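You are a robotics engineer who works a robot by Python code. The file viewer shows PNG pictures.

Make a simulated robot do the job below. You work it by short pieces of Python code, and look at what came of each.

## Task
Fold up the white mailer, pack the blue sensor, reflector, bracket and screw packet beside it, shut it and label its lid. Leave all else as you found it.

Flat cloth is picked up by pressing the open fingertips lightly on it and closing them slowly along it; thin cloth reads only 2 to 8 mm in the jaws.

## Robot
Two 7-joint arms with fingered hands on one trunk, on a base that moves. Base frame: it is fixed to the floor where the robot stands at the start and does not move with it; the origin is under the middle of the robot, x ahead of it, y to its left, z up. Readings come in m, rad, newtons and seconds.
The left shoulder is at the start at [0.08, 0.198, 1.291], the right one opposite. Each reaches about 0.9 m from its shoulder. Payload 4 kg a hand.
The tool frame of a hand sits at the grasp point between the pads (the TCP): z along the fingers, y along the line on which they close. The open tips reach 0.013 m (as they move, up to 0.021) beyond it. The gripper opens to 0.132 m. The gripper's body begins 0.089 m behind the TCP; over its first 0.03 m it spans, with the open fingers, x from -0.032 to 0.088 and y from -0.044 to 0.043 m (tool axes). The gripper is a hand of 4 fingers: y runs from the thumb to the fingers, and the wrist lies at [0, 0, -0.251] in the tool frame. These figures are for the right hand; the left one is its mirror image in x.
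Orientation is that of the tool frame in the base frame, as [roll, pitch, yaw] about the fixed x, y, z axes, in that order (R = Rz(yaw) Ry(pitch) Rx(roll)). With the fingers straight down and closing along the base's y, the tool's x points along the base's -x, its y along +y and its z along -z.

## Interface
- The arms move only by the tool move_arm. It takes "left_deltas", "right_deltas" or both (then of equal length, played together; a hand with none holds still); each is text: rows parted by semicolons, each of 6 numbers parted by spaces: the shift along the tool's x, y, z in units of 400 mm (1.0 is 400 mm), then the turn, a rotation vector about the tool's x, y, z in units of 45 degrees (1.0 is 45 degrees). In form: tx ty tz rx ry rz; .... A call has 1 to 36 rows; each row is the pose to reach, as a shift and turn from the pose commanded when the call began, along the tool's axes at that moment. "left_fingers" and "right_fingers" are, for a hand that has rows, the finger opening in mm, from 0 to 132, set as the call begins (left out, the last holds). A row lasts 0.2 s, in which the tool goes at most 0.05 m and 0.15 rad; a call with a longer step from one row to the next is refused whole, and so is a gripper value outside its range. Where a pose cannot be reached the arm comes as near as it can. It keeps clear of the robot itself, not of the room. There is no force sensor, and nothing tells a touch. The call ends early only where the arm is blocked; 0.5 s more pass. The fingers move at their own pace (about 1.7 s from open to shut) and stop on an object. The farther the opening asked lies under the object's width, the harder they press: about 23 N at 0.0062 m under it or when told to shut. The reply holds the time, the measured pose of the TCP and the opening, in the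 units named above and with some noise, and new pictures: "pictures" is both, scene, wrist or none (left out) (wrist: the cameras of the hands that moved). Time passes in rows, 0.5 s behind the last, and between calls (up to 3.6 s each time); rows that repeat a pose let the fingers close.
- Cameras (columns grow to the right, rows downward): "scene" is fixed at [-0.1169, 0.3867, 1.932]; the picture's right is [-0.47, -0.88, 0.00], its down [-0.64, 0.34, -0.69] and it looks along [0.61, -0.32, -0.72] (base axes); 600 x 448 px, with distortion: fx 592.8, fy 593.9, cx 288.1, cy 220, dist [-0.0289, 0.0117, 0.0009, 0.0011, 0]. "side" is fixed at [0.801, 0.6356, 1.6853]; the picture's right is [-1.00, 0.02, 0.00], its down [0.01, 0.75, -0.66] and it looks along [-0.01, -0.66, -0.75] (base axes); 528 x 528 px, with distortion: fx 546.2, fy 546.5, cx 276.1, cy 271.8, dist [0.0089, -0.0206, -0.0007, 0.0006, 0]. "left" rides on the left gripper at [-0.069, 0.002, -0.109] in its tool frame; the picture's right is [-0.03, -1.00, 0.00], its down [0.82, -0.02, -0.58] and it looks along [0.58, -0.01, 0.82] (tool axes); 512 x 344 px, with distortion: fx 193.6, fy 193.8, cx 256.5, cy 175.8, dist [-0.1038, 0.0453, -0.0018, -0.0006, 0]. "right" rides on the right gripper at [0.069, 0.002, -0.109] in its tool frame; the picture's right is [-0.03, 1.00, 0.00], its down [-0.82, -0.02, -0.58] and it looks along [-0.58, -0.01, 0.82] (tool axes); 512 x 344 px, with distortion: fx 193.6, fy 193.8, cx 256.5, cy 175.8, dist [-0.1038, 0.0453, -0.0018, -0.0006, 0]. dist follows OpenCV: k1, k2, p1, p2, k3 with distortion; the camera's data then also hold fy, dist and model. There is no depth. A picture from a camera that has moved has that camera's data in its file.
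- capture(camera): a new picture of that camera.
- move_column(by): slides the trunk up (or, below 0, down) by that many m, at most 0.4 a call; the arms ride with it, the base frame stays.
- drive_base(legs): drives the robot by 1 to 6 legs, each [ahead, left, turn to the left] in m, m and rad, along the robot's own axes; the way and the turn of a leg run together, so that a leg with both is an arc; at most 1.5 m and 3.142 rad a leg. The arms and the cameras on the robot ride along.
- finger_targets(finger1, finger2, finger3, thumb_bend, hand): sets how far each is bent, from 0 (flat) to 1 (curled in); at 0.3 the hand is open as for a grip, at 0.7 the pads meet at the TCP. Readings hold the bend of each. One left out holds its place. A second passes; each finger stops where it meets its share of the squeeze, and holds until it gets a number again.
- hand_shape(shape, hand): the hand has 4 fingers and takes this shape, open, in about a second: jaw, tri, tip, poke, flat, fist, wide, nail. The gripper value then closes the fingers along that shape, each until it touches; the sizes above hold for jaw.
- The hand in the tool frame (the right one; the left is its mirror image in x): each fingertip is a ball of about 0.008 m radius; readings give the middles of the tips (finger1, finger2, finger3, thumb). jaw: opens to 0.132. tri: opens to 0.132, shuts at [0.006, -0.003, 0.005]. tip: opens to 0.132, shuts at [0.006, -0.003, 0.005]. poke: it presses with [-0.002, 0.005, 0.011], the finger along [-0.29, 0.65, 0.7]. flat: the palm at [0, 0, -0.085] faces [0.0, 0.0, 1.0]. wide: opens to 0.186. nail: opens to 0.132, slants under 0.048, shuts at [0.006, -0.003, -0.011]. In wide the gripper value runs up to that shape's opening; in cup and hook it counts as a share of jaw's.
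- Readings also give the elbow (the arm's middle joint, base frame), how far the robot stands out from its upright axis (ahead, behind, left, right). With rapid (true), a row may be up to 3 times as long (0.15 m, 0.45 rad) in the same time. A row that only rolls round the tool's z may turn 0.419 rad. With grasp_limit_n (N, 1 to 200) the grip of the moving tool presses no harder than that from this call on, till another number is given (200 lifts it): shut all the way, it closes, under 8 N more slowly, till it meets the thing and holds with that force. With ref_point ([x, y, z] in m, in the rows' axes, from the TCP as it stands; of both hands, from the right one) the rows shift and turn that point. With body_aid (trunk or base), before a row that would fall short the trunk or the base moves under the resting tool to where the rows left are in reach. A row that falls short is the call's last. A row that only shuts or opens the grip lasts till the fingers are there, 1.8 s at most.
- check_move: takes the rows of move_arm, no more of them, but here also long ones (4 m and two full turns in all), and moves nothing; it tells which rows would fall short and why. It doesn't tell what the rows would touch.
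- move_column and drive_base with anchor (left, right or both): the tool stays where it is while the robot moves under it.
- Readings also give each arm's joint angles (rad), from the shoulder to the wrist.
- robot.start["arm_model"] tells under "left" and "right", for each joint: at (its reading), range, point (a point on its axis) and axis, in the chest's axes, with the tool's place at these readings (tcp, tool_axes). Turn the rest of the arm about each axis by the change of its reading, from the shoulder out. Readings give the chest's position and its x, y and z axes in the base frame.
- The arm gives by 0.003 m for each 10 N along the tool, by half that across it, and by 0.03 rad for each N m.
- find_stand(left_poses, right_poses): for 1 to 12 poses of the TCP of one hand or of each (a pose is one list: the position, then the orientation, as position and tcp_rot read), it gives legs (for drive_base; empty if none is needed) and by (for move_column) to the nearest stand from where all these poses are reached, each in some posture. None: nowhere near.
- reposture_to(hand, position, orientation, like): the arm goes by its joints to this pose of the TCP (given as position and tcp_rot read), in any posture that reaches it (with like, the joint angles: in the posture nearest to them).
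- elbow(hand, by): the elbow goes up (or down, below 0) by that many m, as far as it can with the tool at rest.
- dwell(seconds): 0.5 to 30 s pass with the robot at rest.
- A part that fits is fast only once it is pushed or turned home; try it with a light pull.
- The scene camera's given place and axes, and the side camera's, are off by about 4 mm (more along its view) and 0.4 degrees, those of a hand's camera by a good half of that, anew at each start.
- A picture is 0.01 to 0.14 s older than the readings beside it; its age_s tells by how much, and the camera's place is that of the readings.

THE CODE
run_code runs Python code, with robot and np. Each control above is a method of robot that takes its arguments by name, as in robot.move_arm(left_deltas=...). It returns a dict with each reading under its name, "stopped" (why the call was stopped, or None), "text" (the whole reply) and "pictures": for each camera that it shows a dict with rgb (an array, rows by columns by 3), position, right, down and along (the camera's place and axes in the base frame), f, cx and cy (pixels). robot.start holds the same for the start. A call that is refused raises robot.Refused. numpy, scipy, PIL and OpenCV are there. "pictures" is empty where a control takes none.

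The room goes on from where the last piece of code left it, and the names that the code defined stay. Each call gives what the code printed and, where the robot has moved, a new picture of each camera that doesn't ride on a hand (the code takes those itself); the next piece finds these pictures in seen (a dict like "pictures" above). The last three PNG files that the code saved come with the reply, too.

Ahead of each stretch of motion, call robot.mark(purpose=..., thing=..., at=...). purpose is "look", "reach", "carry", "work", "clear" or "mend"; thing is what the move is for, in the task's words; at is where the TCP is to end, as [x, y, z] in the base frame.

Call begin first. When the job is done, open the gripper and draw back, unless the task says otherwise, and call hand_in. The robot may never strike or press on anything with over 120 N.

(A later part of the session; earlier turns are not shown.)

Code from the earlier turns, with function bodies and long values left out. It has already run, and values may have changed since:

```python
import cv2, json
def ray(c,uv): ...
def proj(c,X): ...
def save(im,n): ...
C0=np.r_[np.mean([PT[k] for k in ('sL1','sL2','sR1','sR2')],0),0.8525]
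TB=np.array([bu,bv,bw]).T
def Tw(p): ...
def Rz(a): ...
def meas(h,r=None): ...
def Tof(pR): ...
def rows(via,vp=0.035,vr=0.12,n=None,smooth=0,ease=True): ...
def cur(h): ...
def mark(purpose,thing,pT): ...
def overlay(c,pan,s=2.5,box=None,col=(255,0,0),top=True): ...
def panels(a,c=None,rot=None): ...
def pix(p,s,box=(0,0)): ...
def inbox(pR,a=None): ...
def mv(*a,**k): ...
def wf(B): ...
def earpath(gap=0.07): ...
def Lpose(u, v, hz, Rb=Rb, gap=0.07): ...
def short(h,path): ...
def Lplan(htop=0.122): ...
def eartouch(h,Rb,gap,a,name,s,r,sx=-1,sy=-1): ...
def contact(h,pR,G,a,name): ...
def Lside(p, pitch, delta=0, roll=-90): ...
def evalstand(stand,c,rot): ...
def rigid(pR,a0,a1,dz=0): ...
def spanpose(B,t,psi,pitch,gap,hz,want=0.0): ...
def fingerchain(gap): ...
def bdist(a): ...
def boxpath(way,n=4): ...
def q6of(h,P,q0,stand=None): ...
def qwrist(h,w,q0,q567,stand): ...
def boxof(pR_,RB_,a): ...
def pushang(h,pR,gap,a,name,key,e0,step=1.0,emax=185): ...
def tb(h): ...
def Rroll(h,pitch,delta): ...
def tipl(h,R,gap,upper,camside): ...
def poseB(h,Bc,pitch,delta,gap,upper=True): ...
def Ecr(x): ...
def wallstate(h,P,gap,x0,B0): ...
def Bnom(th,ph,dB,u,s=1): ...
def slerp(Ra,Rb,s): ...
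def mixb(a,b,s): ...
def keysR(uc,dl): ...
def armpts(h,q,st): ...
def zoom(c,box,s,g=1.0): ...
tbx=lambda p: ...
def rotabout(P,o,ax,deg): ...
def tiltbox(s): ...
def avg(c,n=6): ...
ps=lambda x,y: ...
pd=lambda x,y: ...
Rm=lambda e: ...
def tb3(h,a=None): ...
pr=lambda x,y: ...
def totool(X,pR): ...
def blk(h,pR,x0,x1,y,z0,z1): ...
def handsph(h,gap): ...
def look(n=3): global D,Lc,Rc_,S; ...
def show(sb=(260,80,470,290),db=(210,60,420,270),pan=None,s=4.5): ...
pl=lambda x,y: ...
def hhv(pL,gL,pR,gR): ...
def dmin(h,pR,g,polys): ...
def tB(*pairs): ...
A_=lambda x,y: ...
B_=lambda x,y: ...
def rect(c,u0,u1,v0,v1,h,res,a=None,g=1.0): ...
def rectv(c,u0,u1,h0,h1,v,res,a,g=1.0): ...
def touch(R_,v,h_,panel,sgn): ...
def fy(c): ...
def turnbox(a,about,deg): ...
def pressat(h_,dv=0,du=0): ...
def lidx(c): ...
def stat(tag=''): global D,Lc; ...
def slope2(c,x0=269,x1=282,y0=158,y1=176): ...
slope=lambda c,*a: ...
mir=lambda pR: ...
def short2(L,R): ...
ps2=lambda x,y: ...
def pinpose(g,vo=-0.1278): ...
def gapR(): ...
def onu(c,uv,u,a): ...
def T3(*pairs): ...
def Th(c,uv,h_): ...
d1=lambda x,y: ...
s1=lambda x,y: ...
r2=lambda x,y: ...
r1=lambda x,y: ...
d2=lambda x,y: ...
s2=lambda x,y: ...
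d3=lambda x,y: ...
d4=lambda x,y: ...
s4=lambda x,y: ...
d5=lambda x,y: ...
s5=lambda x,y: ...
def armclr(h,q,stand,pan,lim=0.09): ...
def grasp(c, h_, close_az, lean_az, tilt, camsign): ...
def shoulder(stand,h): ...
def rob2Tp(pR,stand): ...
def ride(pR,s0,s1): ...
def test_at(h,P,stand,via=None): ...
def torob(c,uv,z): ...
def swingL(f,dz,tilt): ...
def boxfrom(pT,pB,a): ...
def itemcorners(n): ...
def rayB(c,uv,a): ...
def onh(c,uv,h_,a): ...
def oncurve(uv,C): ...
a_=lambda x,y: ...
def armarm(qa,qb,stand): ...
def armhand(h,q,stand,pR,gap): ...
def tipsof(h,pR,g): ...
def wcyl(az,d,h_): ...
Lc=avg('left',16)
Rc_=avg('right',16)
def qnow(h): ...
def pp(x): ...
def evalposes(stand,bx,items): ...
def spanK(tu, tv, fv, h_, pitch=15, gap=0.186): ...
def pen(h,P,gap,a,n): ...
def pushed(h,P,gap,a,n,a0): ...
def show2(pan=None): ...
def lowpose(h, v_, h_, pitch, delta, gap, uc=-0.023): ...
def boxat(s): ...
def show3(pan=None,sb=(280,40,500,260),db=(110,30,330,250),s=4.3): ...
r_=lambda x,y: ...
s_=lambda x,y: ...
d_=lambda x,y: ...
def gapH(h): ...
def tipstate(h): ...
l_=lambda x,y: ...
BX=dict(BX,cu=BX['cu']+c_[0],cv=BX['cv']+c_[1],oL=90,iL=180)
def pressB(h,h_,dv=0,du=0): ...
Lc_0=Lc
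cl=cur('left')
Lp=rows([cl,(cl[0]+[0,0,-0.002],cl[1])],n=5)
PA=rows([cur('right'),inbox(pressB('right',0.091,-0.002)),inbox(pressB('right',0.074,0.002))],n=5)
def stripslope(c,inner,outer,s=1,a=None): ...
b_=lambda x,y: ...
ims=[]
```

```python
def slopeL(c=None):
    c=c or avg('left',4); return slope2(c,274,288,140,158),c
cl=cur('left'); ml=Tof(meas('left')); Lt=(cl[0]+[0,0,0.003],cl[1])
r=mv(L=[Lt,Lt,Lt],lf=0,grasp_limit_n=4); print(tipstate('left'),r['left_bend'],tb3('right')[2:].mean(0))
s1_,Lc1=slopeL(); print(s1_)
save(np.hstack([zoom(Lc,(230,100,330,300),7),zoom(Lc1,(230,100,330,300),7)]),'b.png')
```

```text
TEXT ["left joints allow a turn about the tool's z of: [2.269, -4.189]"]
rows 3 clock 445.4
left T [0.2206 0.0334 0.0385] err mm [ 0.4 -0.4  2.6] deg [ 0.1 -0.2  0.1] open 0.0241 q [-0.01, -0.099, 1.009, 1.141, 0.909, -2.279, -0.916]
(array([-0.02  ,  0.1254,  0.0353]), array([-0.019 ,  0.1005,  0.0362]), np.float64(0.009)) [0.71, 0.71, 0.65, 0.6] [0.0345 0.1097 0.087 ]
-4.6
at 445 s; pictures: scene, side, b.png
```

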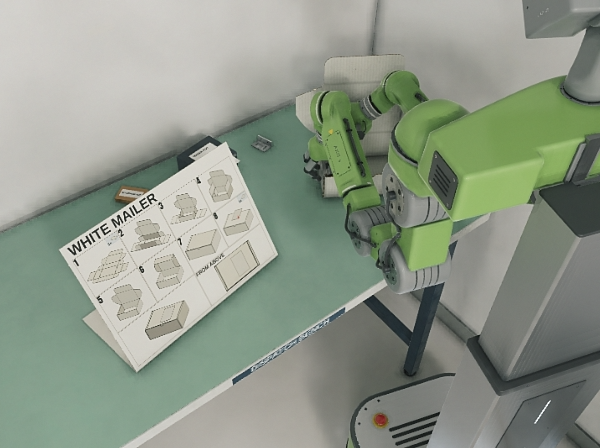

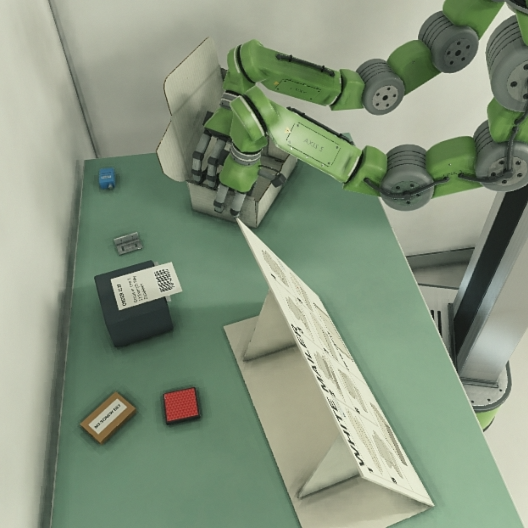

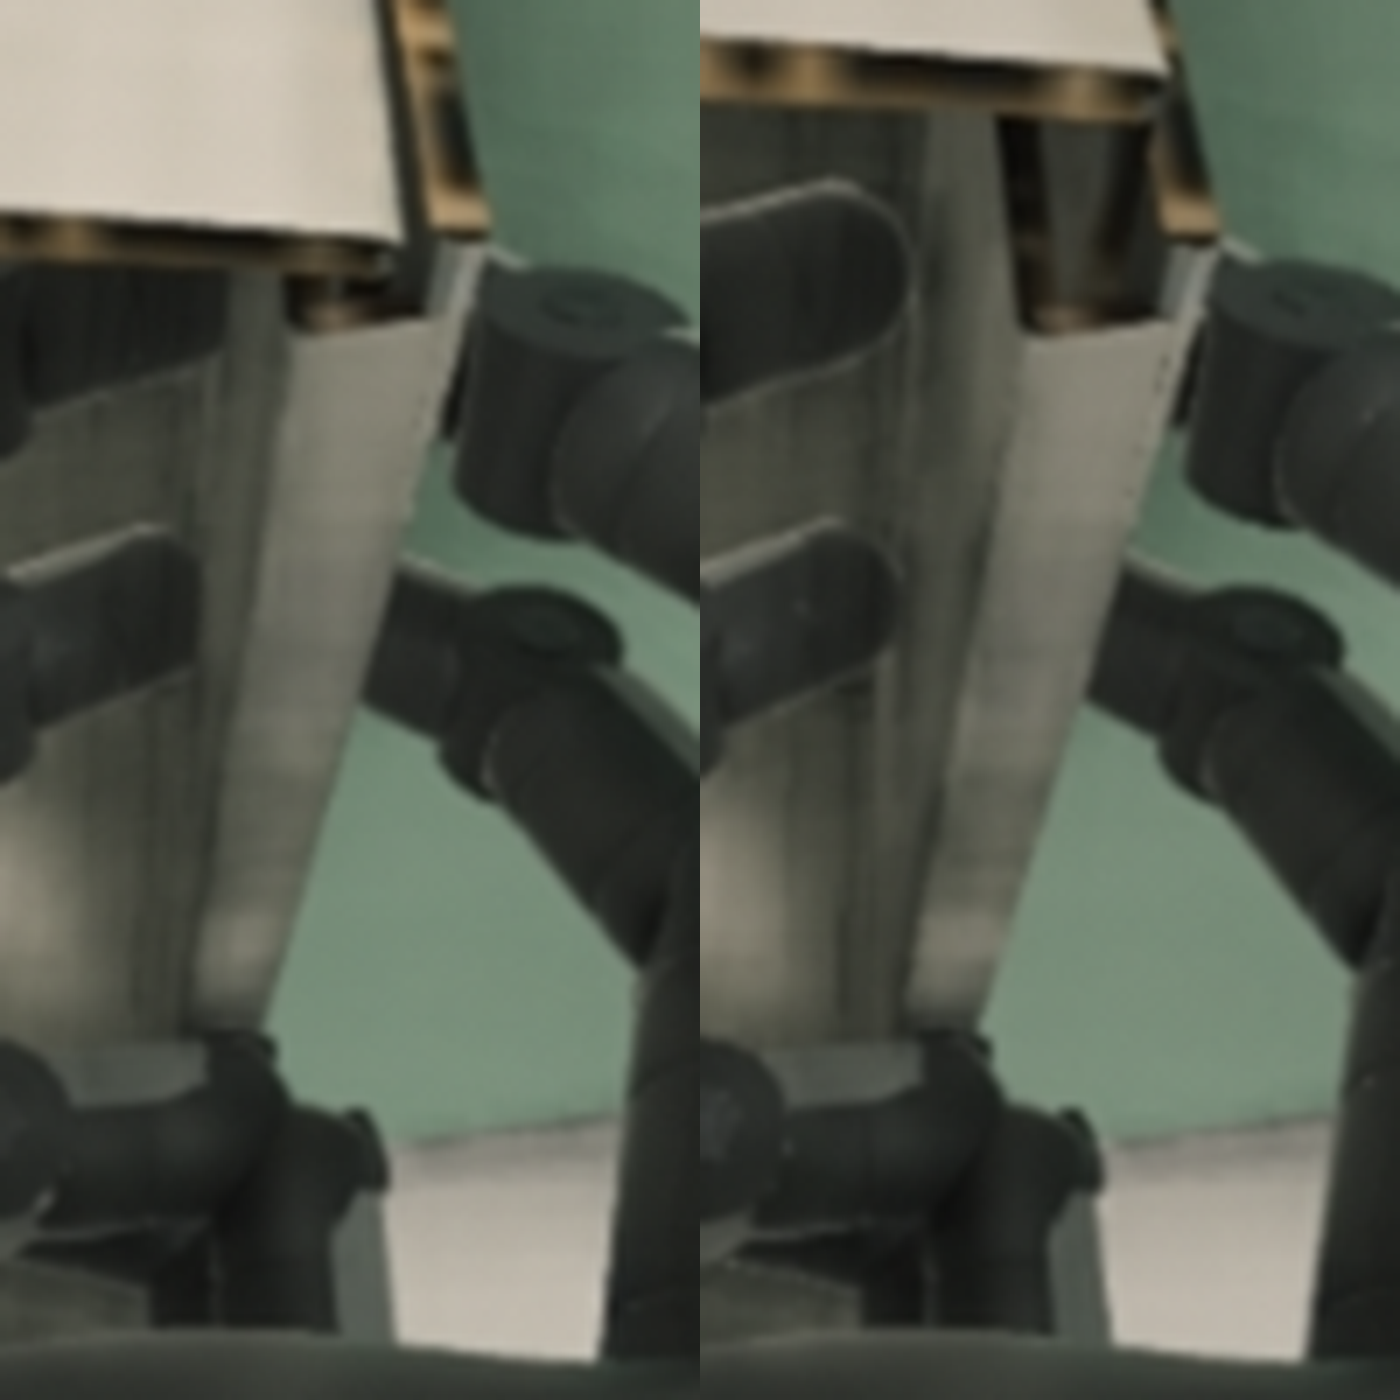

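```python
def stripview(cs,box=(230,100,330,300),s=6,g=1.25): save(np.hstack([zoom(c,box,s,g) for c in cs]),'b.png')
Lt=cur('left')
r=mv(L=[Lt,Lt],lf=40,grasp_limit_n=200); print(tipstate('left'),r['left_bend'],tb3('right')[2:].mean(0))
Lc2=avg('left',5); stripview([Lc,Lc1,Lc2])
```

```text
TEXT ["left joints allow a turn about the tool's z of: [2.269, -4.189]"]
rows 2 clock 447.3
left T [0.2203 0.0327 0.0368] err mm [ 0.1 -1.   0.9] deg [-0.1 -0.2 -0. ] open 0.0386 q [-0.007, -0.098, 1.004, 1.14, 0.911, -2.276, -0.922]
(array([-0.0202,  0.1334,  0.0305]), array([-0.018 ,  0.0782,  0.0325]), np.float64(0.0393)) [0.58, 0.58, 0.58, 0.58] [0.0345 0.1111 0.0878]
at 447 s; pictures: scene, side, b.png
```

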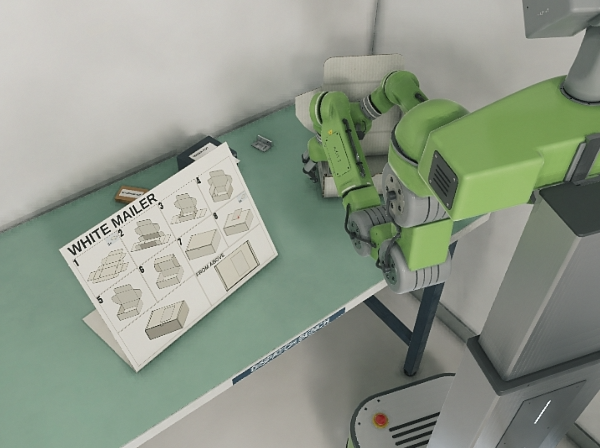

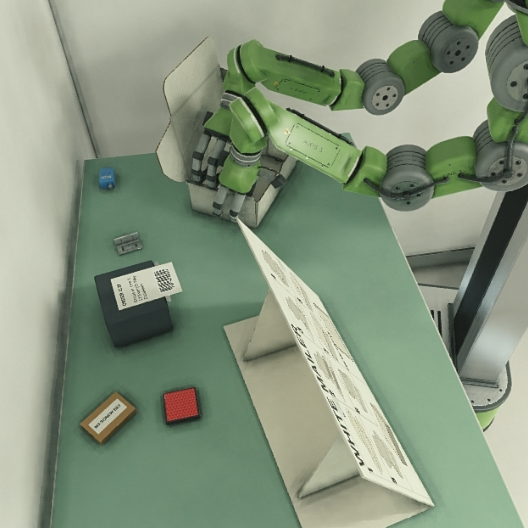

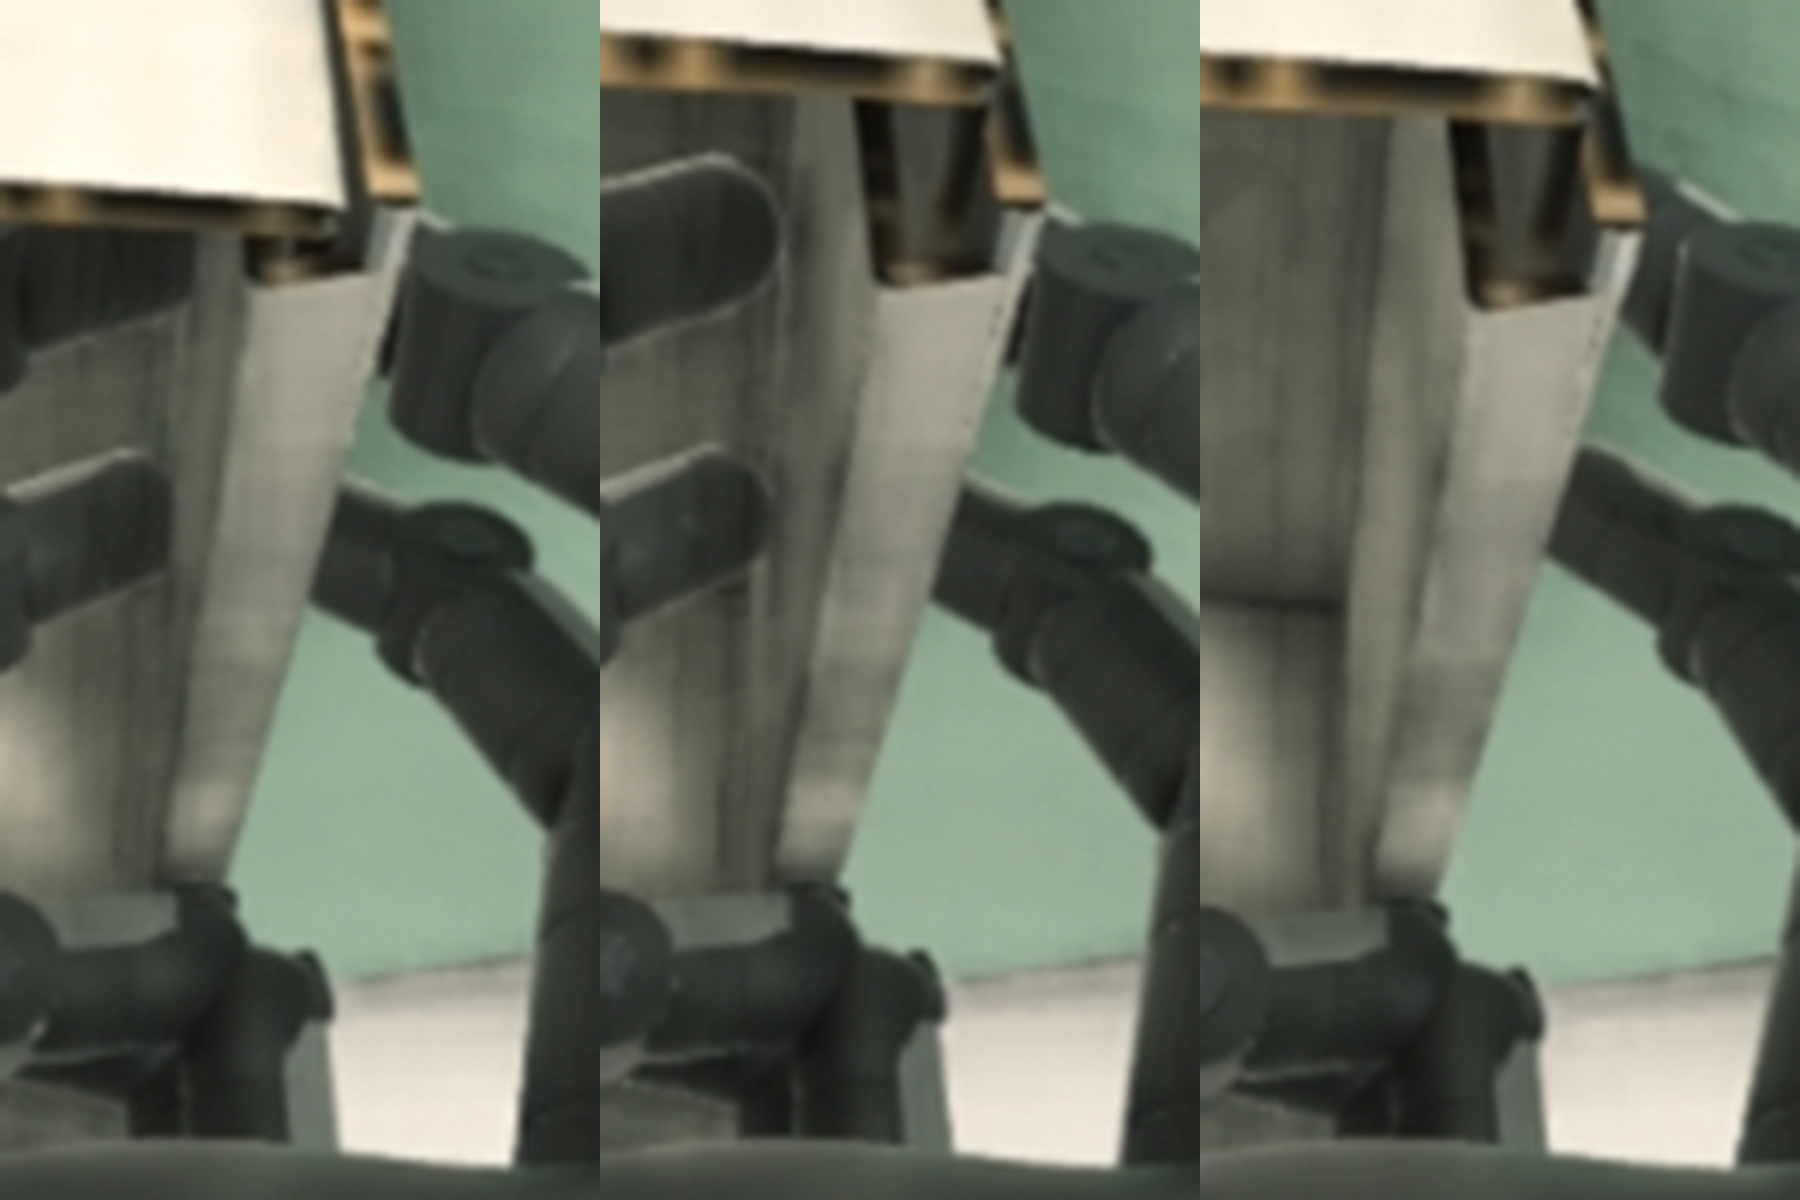

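```python
Rc_=avg('right',6); save(zoom(Rc_,(60,0,260,200),7,1.5),'a.png'); save(zoom(Lc2,(215,90,315,260),9,1.5),'b.png')
print(stripslope(Lc2,pix((1480-1200,312),6,(230,100)),pix((1600-1200,292),6,(230,100))))
```

```text
([[-0.075, 0.1105, 0.0834], [-0.075, 0.1167, 0.0812]], array([-0.113 ,  0.1039,  0.1259]))
at 447 s; pictures: a.png, b.png
```

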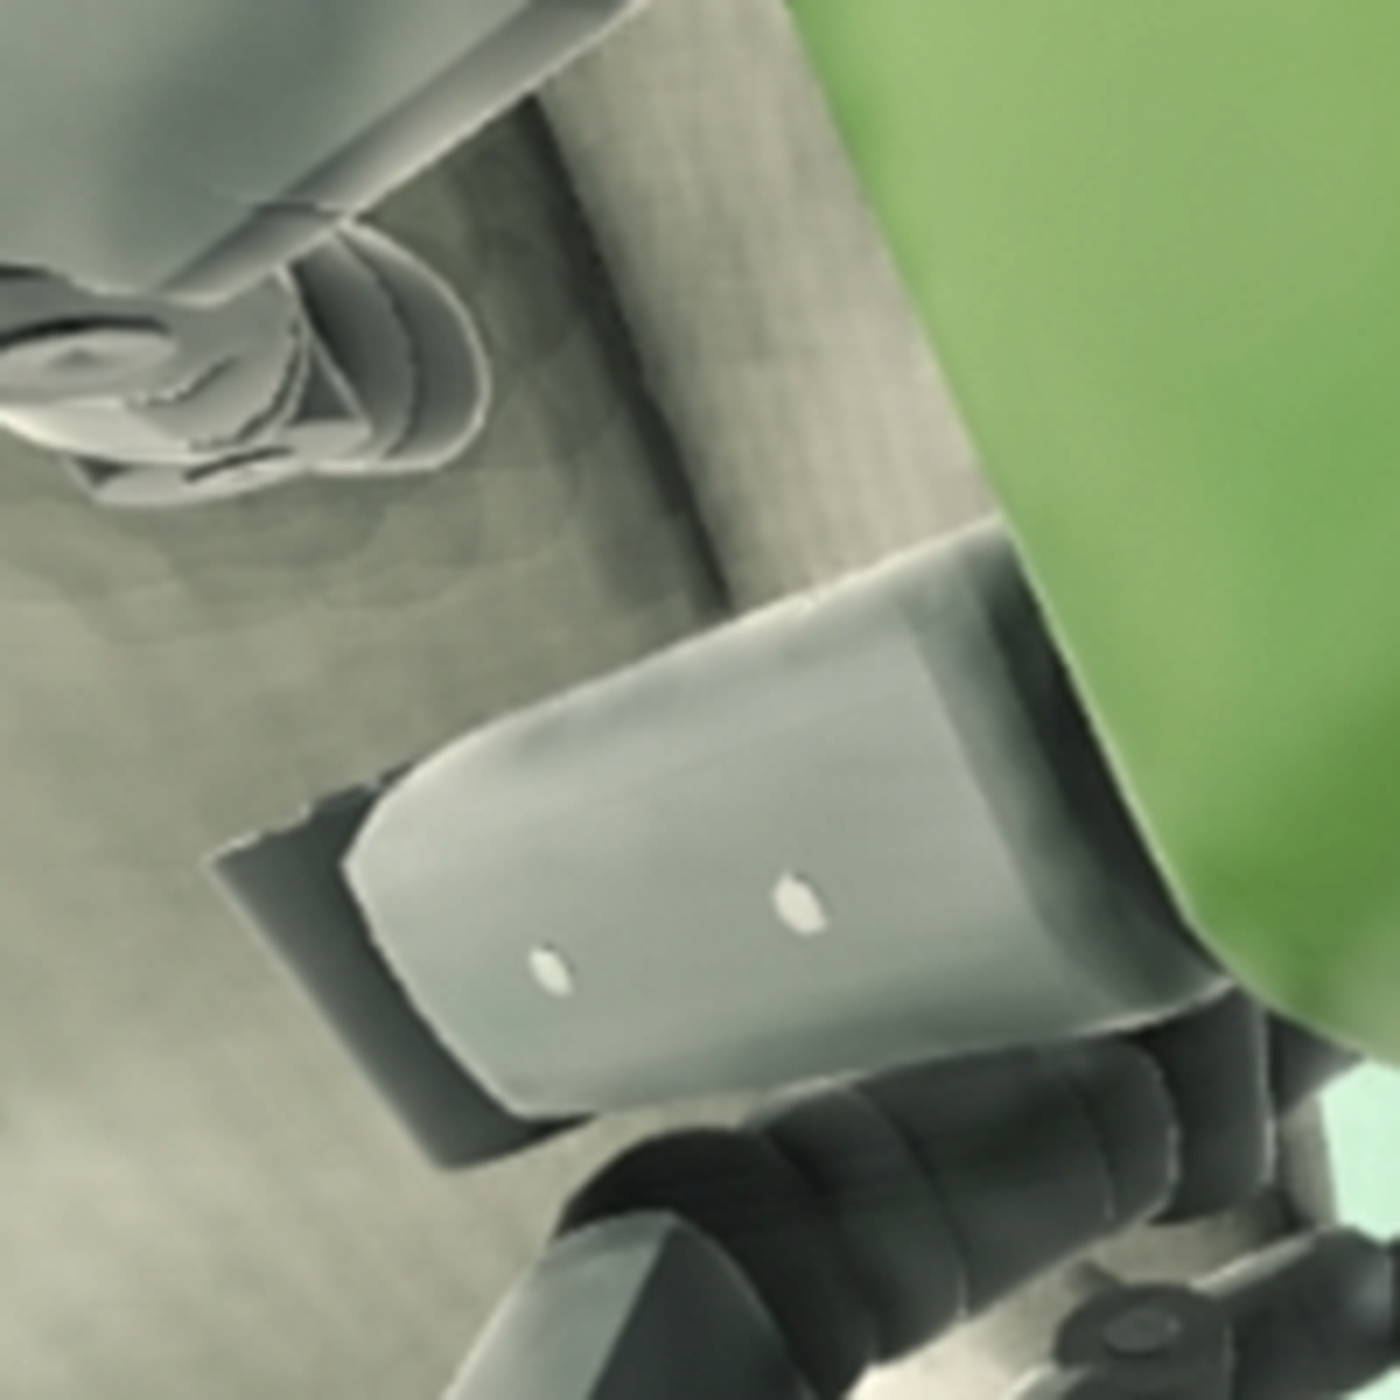

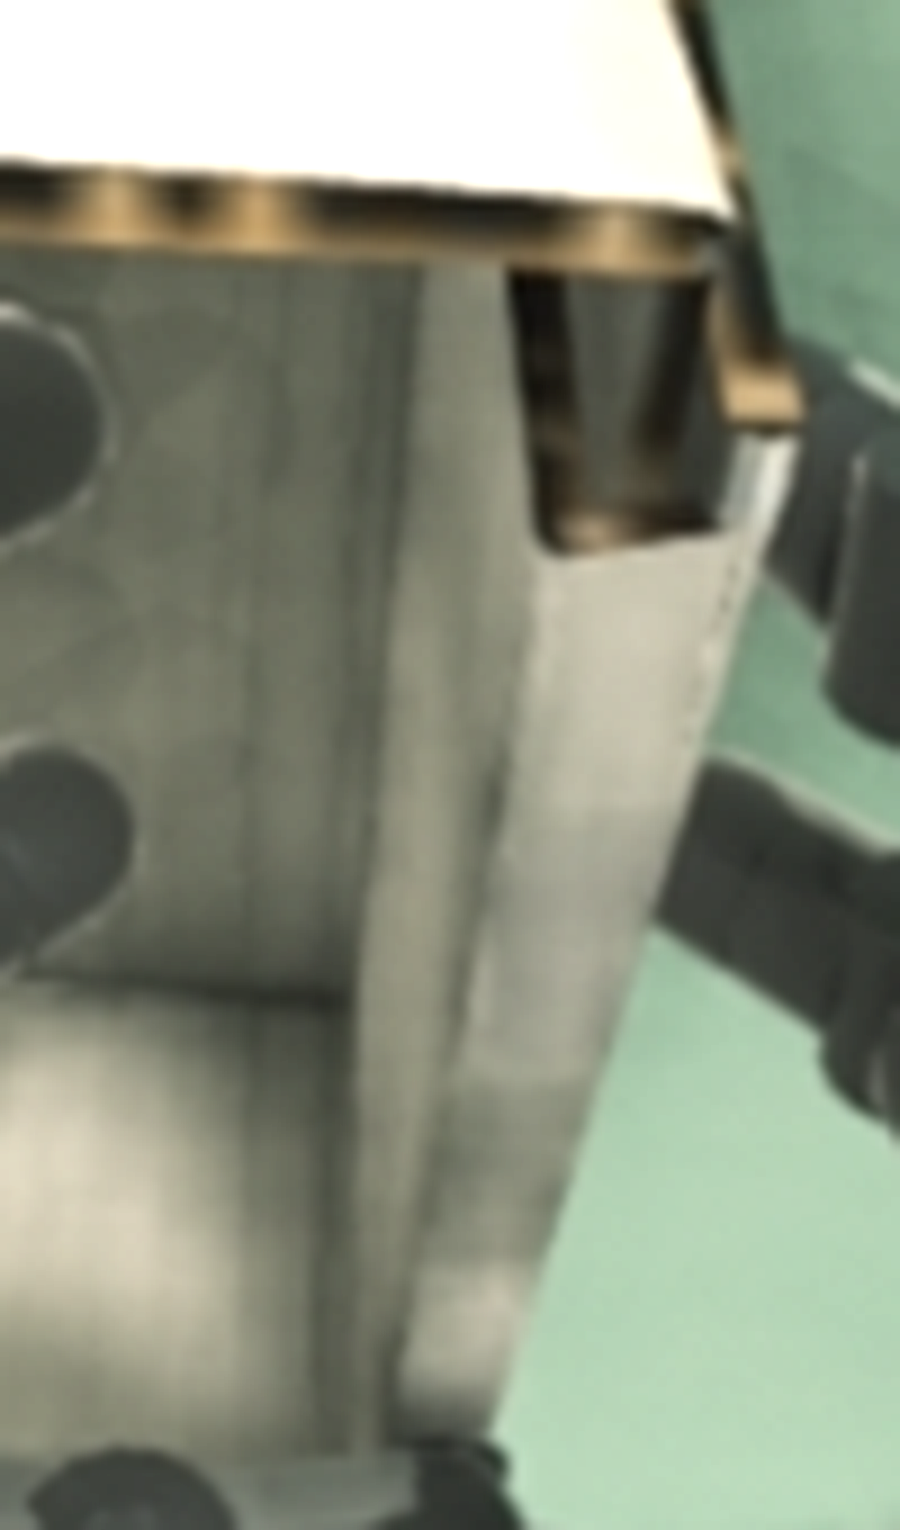

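```python
def avgf(cam,n):
    cs=[robot.capture(camera=cam)['pictures'][cam] for i in range(n)]; c=dict(cs[-1]); c['f32']=np.mean([x['rgb'].astype(float) for x in cs],0); c['rgb']=c['f32'].round().astype(np.uint8); return c
def planeimg(c,O,ex,ey,nx,ny,res=0.0001,a=None):
    a=a or BX; gx,gy=np.meshgrid(np.arange(nx)*res,np.arange(ny)*res); P=np.array(O)+gx[...,None]*np.array(ex)+gy[...,None]*np.array(ey)
    P=P.reshape(-1,3)@Rz(a['rot']).T+[a['cu'],a['cv'],0]; Wd=C0+P@TB.T
    q=proj(c,Wd).reshape(ny,nx,2).astype(np.float32); src=c.get('f32',c['rgb'].astype(float)).astype(np.float32)
    return cv2.remap(src,q[...,0],q[...,1],cv2.INTER_CUBIC)
Rc_=avgf('right',12)
im=planeimg(Rc_,[-0.078,0.110,0.016],[1,0,0],[0,0,-1],1000,300)
im=np.clip((im/160)**0.6*255,0,255).astype(np.uint8)
for k in range(0,1000,100): cv2.line(im,(k,0),(k,8),(255,0,0),1)
for k in range(0,300,20): cv2.line(im,(0,k),(8 if k!=160 else 30,k),(255,0,0),1)
save(cv2.resize(im,None,fx=1.8,fy=1.8),'a.png')
```

```text
code332:10: RuntimeWarning: invalid value encountered in power
  im=np.clip((im/160)**0.6*255,0,255).astype(np.uint8)
code332:10: RuntimeWarning: invalid value encountered in cast
  im=np.clip((im/160)**0.6*255,0,255).astype(np.uint8)
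at 447 s; pictures: a.png
```

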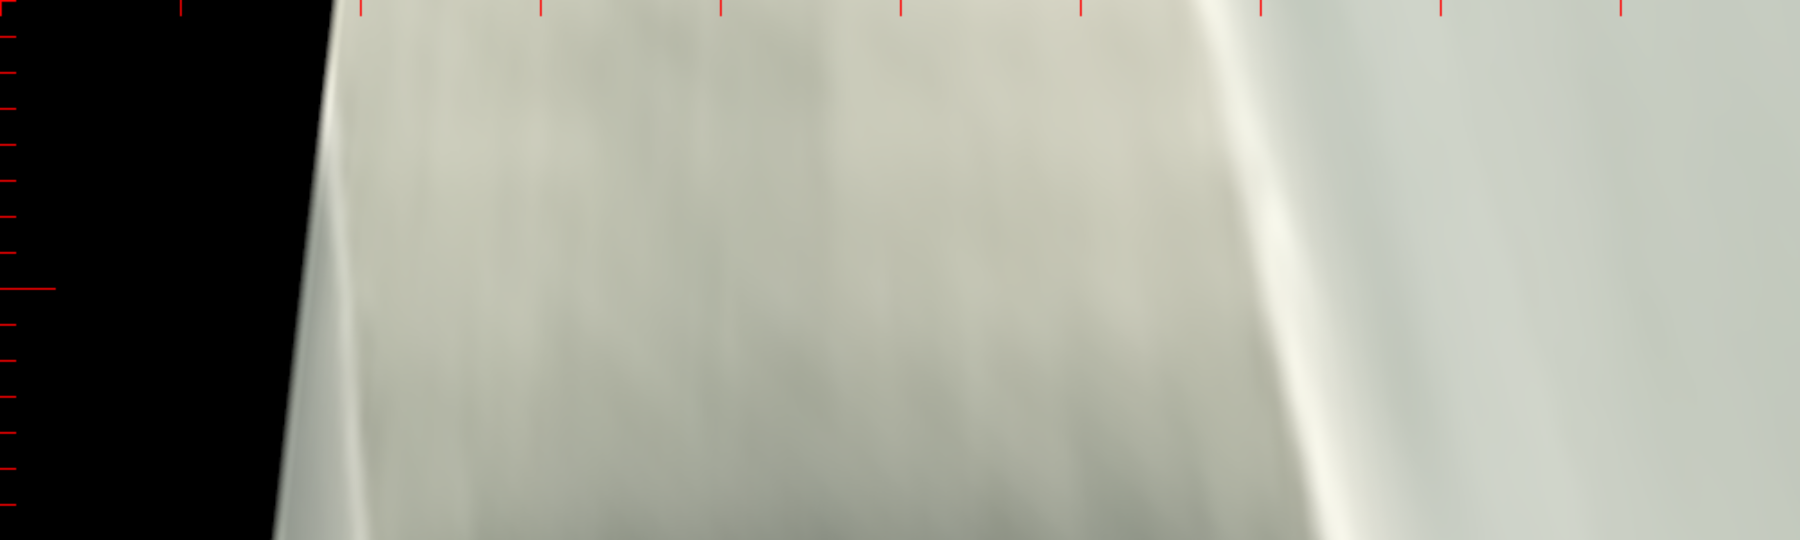

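```python
pan=panels(dict(BX,F=85,B=85)); pn={k:pan[k] for k in ('base','iL','oL','F','B')}
c=dict(Rc_,rgb=np.clip(Rc_['rgb']*1.4,0,255).astype(np.uint8)); save(overlay(c,pn,4.5,(0,0,340,280)),'a.png'); save(overlay(Lc2,pn,4.5,(100,20,400,320)),'b.png')
print(Rz(-BX['rot'])@(TB.T@(Rc_['position']-C0)-[BX['cu'],BX['cv'],0]))
```

```text
[-0.0425  0.0404  0.1693]
at 447 s; pictures: a.png, b.png
```

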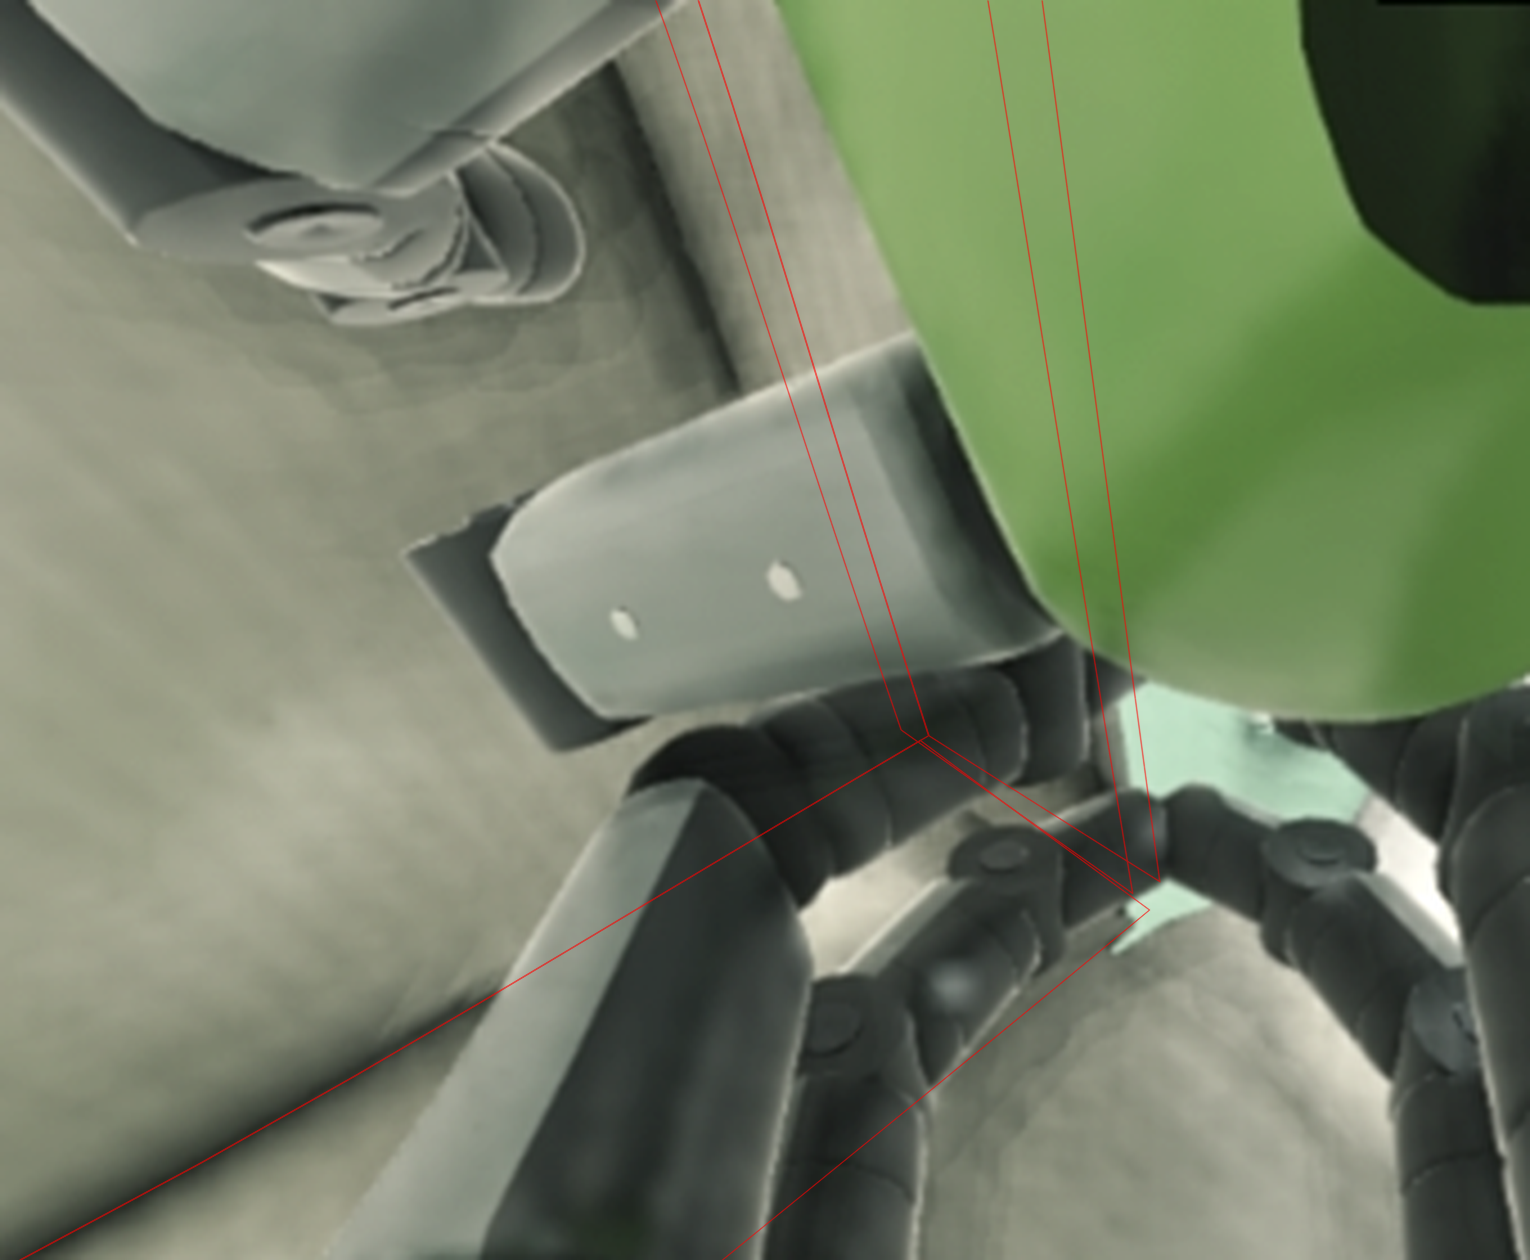

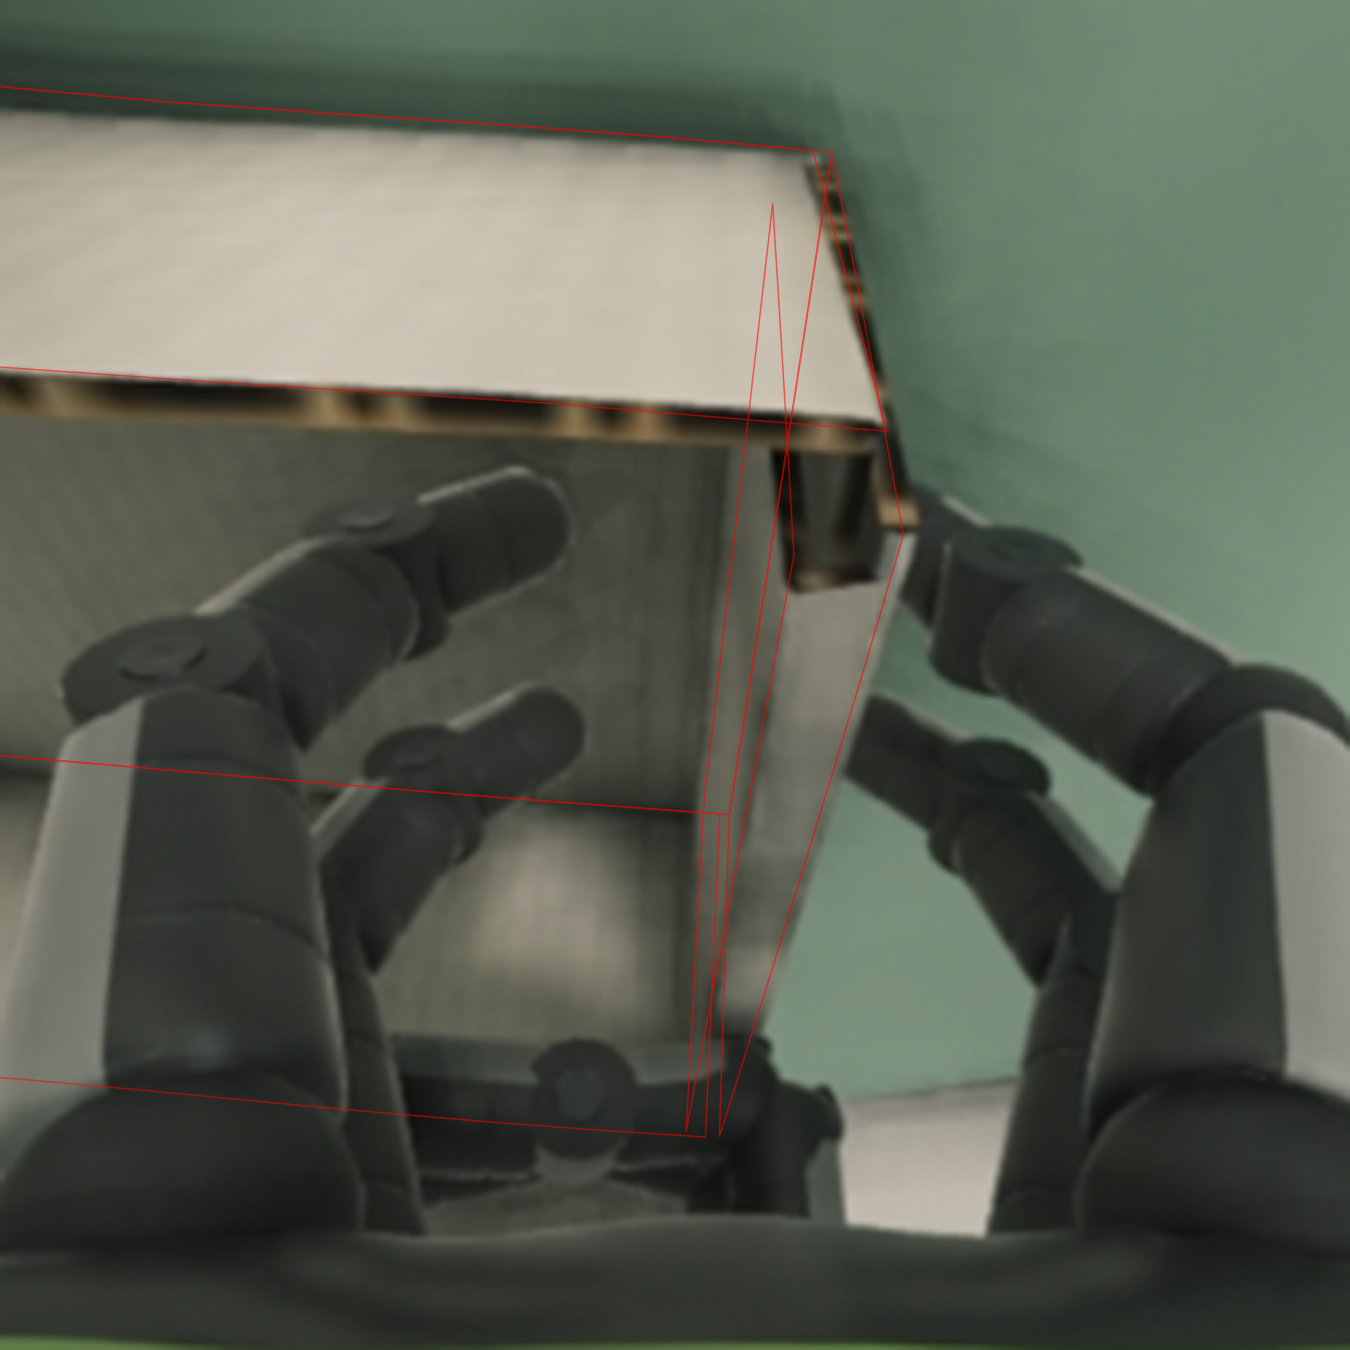

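```python
PA=rows([cur('right'),inbox(pressB('right',0.068,0.003))],n=3)
r=mv(R=PA+[PA[-1]]); print(tb3('right')[2:].mean(0))
Lc3=avg('left',5); Rc3=avgf('right',5); stripview([Lc2,Lc3],(240,110,320,190),11,1.1)
save(np.hstack([zoom(Rc_,(110,0,200,100),9,1.5),zoom(Rc3,(110,0,200,100),9,1.5)]),'a.png')
```

```text
TEXT ["right joints allow a turn about the tool's z of: [3.316, -2.793]"]
rows 4 clock 448.4
right T [0.2682 0.0069 0.091 ] err mm [-1.4  0.4 16.6] deg [ 0.5 -0.9  0.1] open 0.0001 q [-0.389, 0.431, 0.391, 1.164, 1.063, -1.676, -0.237]
[0.0341 0.1138 0.0883]
at 448 s; pictures: scene, side, b.png, a.png
```

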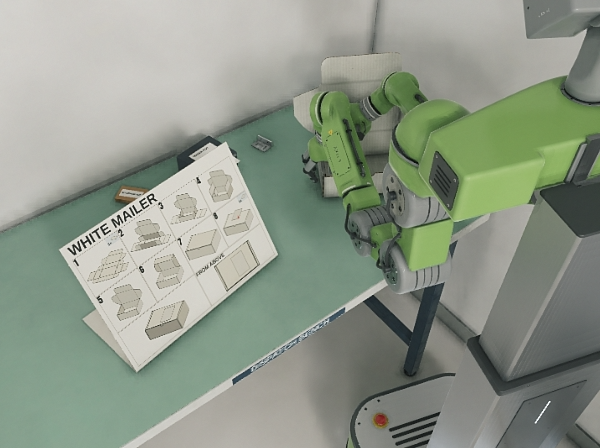

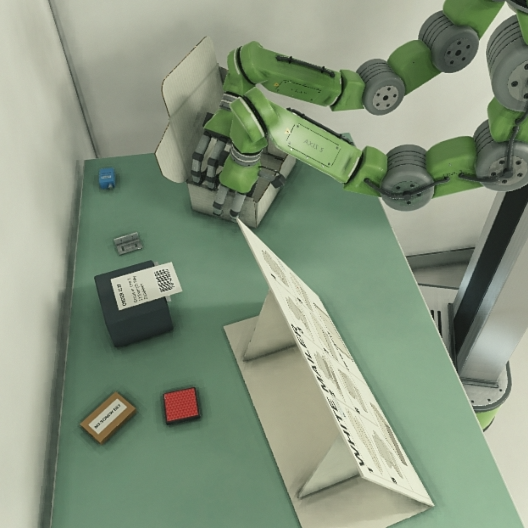

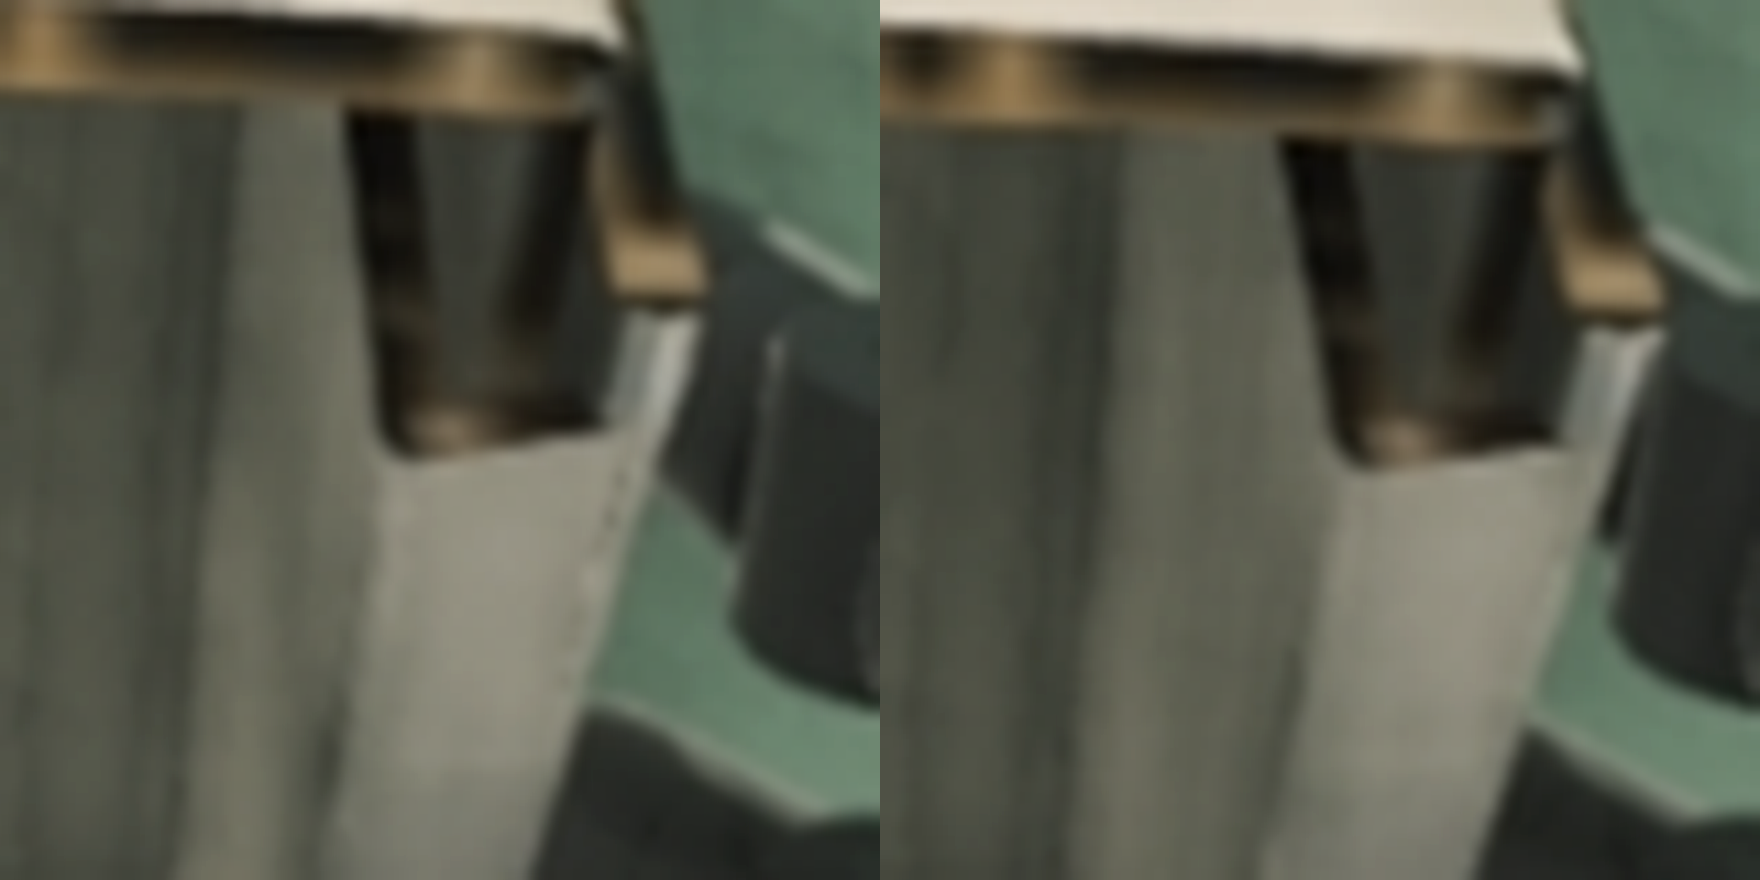

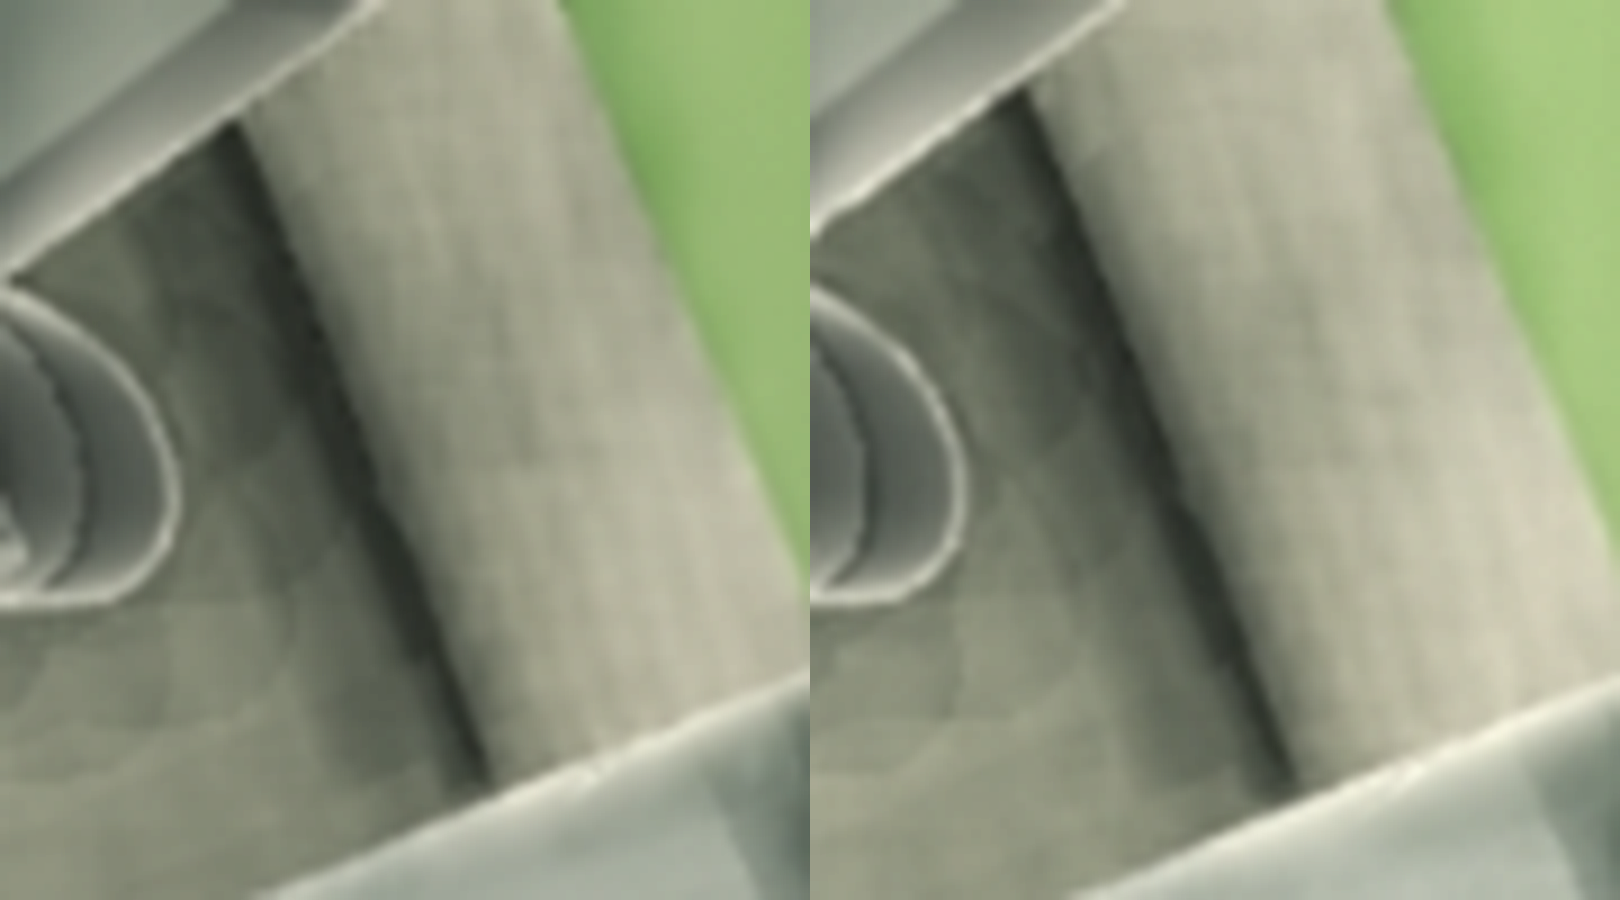

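```python
PA=rows([cur('right'),inbox(pressB('right',0.078,-0.001)),inbox(pressB('right',0.090,-0.002)),inbox(pressB('right',0.104,-0.008,-0.001))],n=6)
r=mv(R=PA); print(tb3('right')[2:].mean(0),tipstate('left'))
Lc4=avg('left',5); Rc4=avgf('right',5); stripview([Lc2,Lc3,Lc4],(230,100,330,300),6,1.1)
save(zoom(Rc4,(60,0,260,200),6,1.5),'a.png')
```

```text
TEXT ["right joints allow a turn about the tool's z of: [3.316, -2.793]"]
rows 6 clock 449.9
right T [ 0.2609 -0.0028  0.1109] err mm [-1.6 -0.9  0.5] deg [ 0.   0.1 -0.1] open 0.0001 q [-0.377, 0.405, 0.457, 1.199, 1.105, -1.785, -0.155]
[0.0335 0.1012 0.1061] (array([-0.0184,  0.1345,  0.0292]), array([-0.0161,  0.0792,  0.0312]), np.float64(0.0393))
at 451 s; pictures: scene, side, b.png, a.png
```

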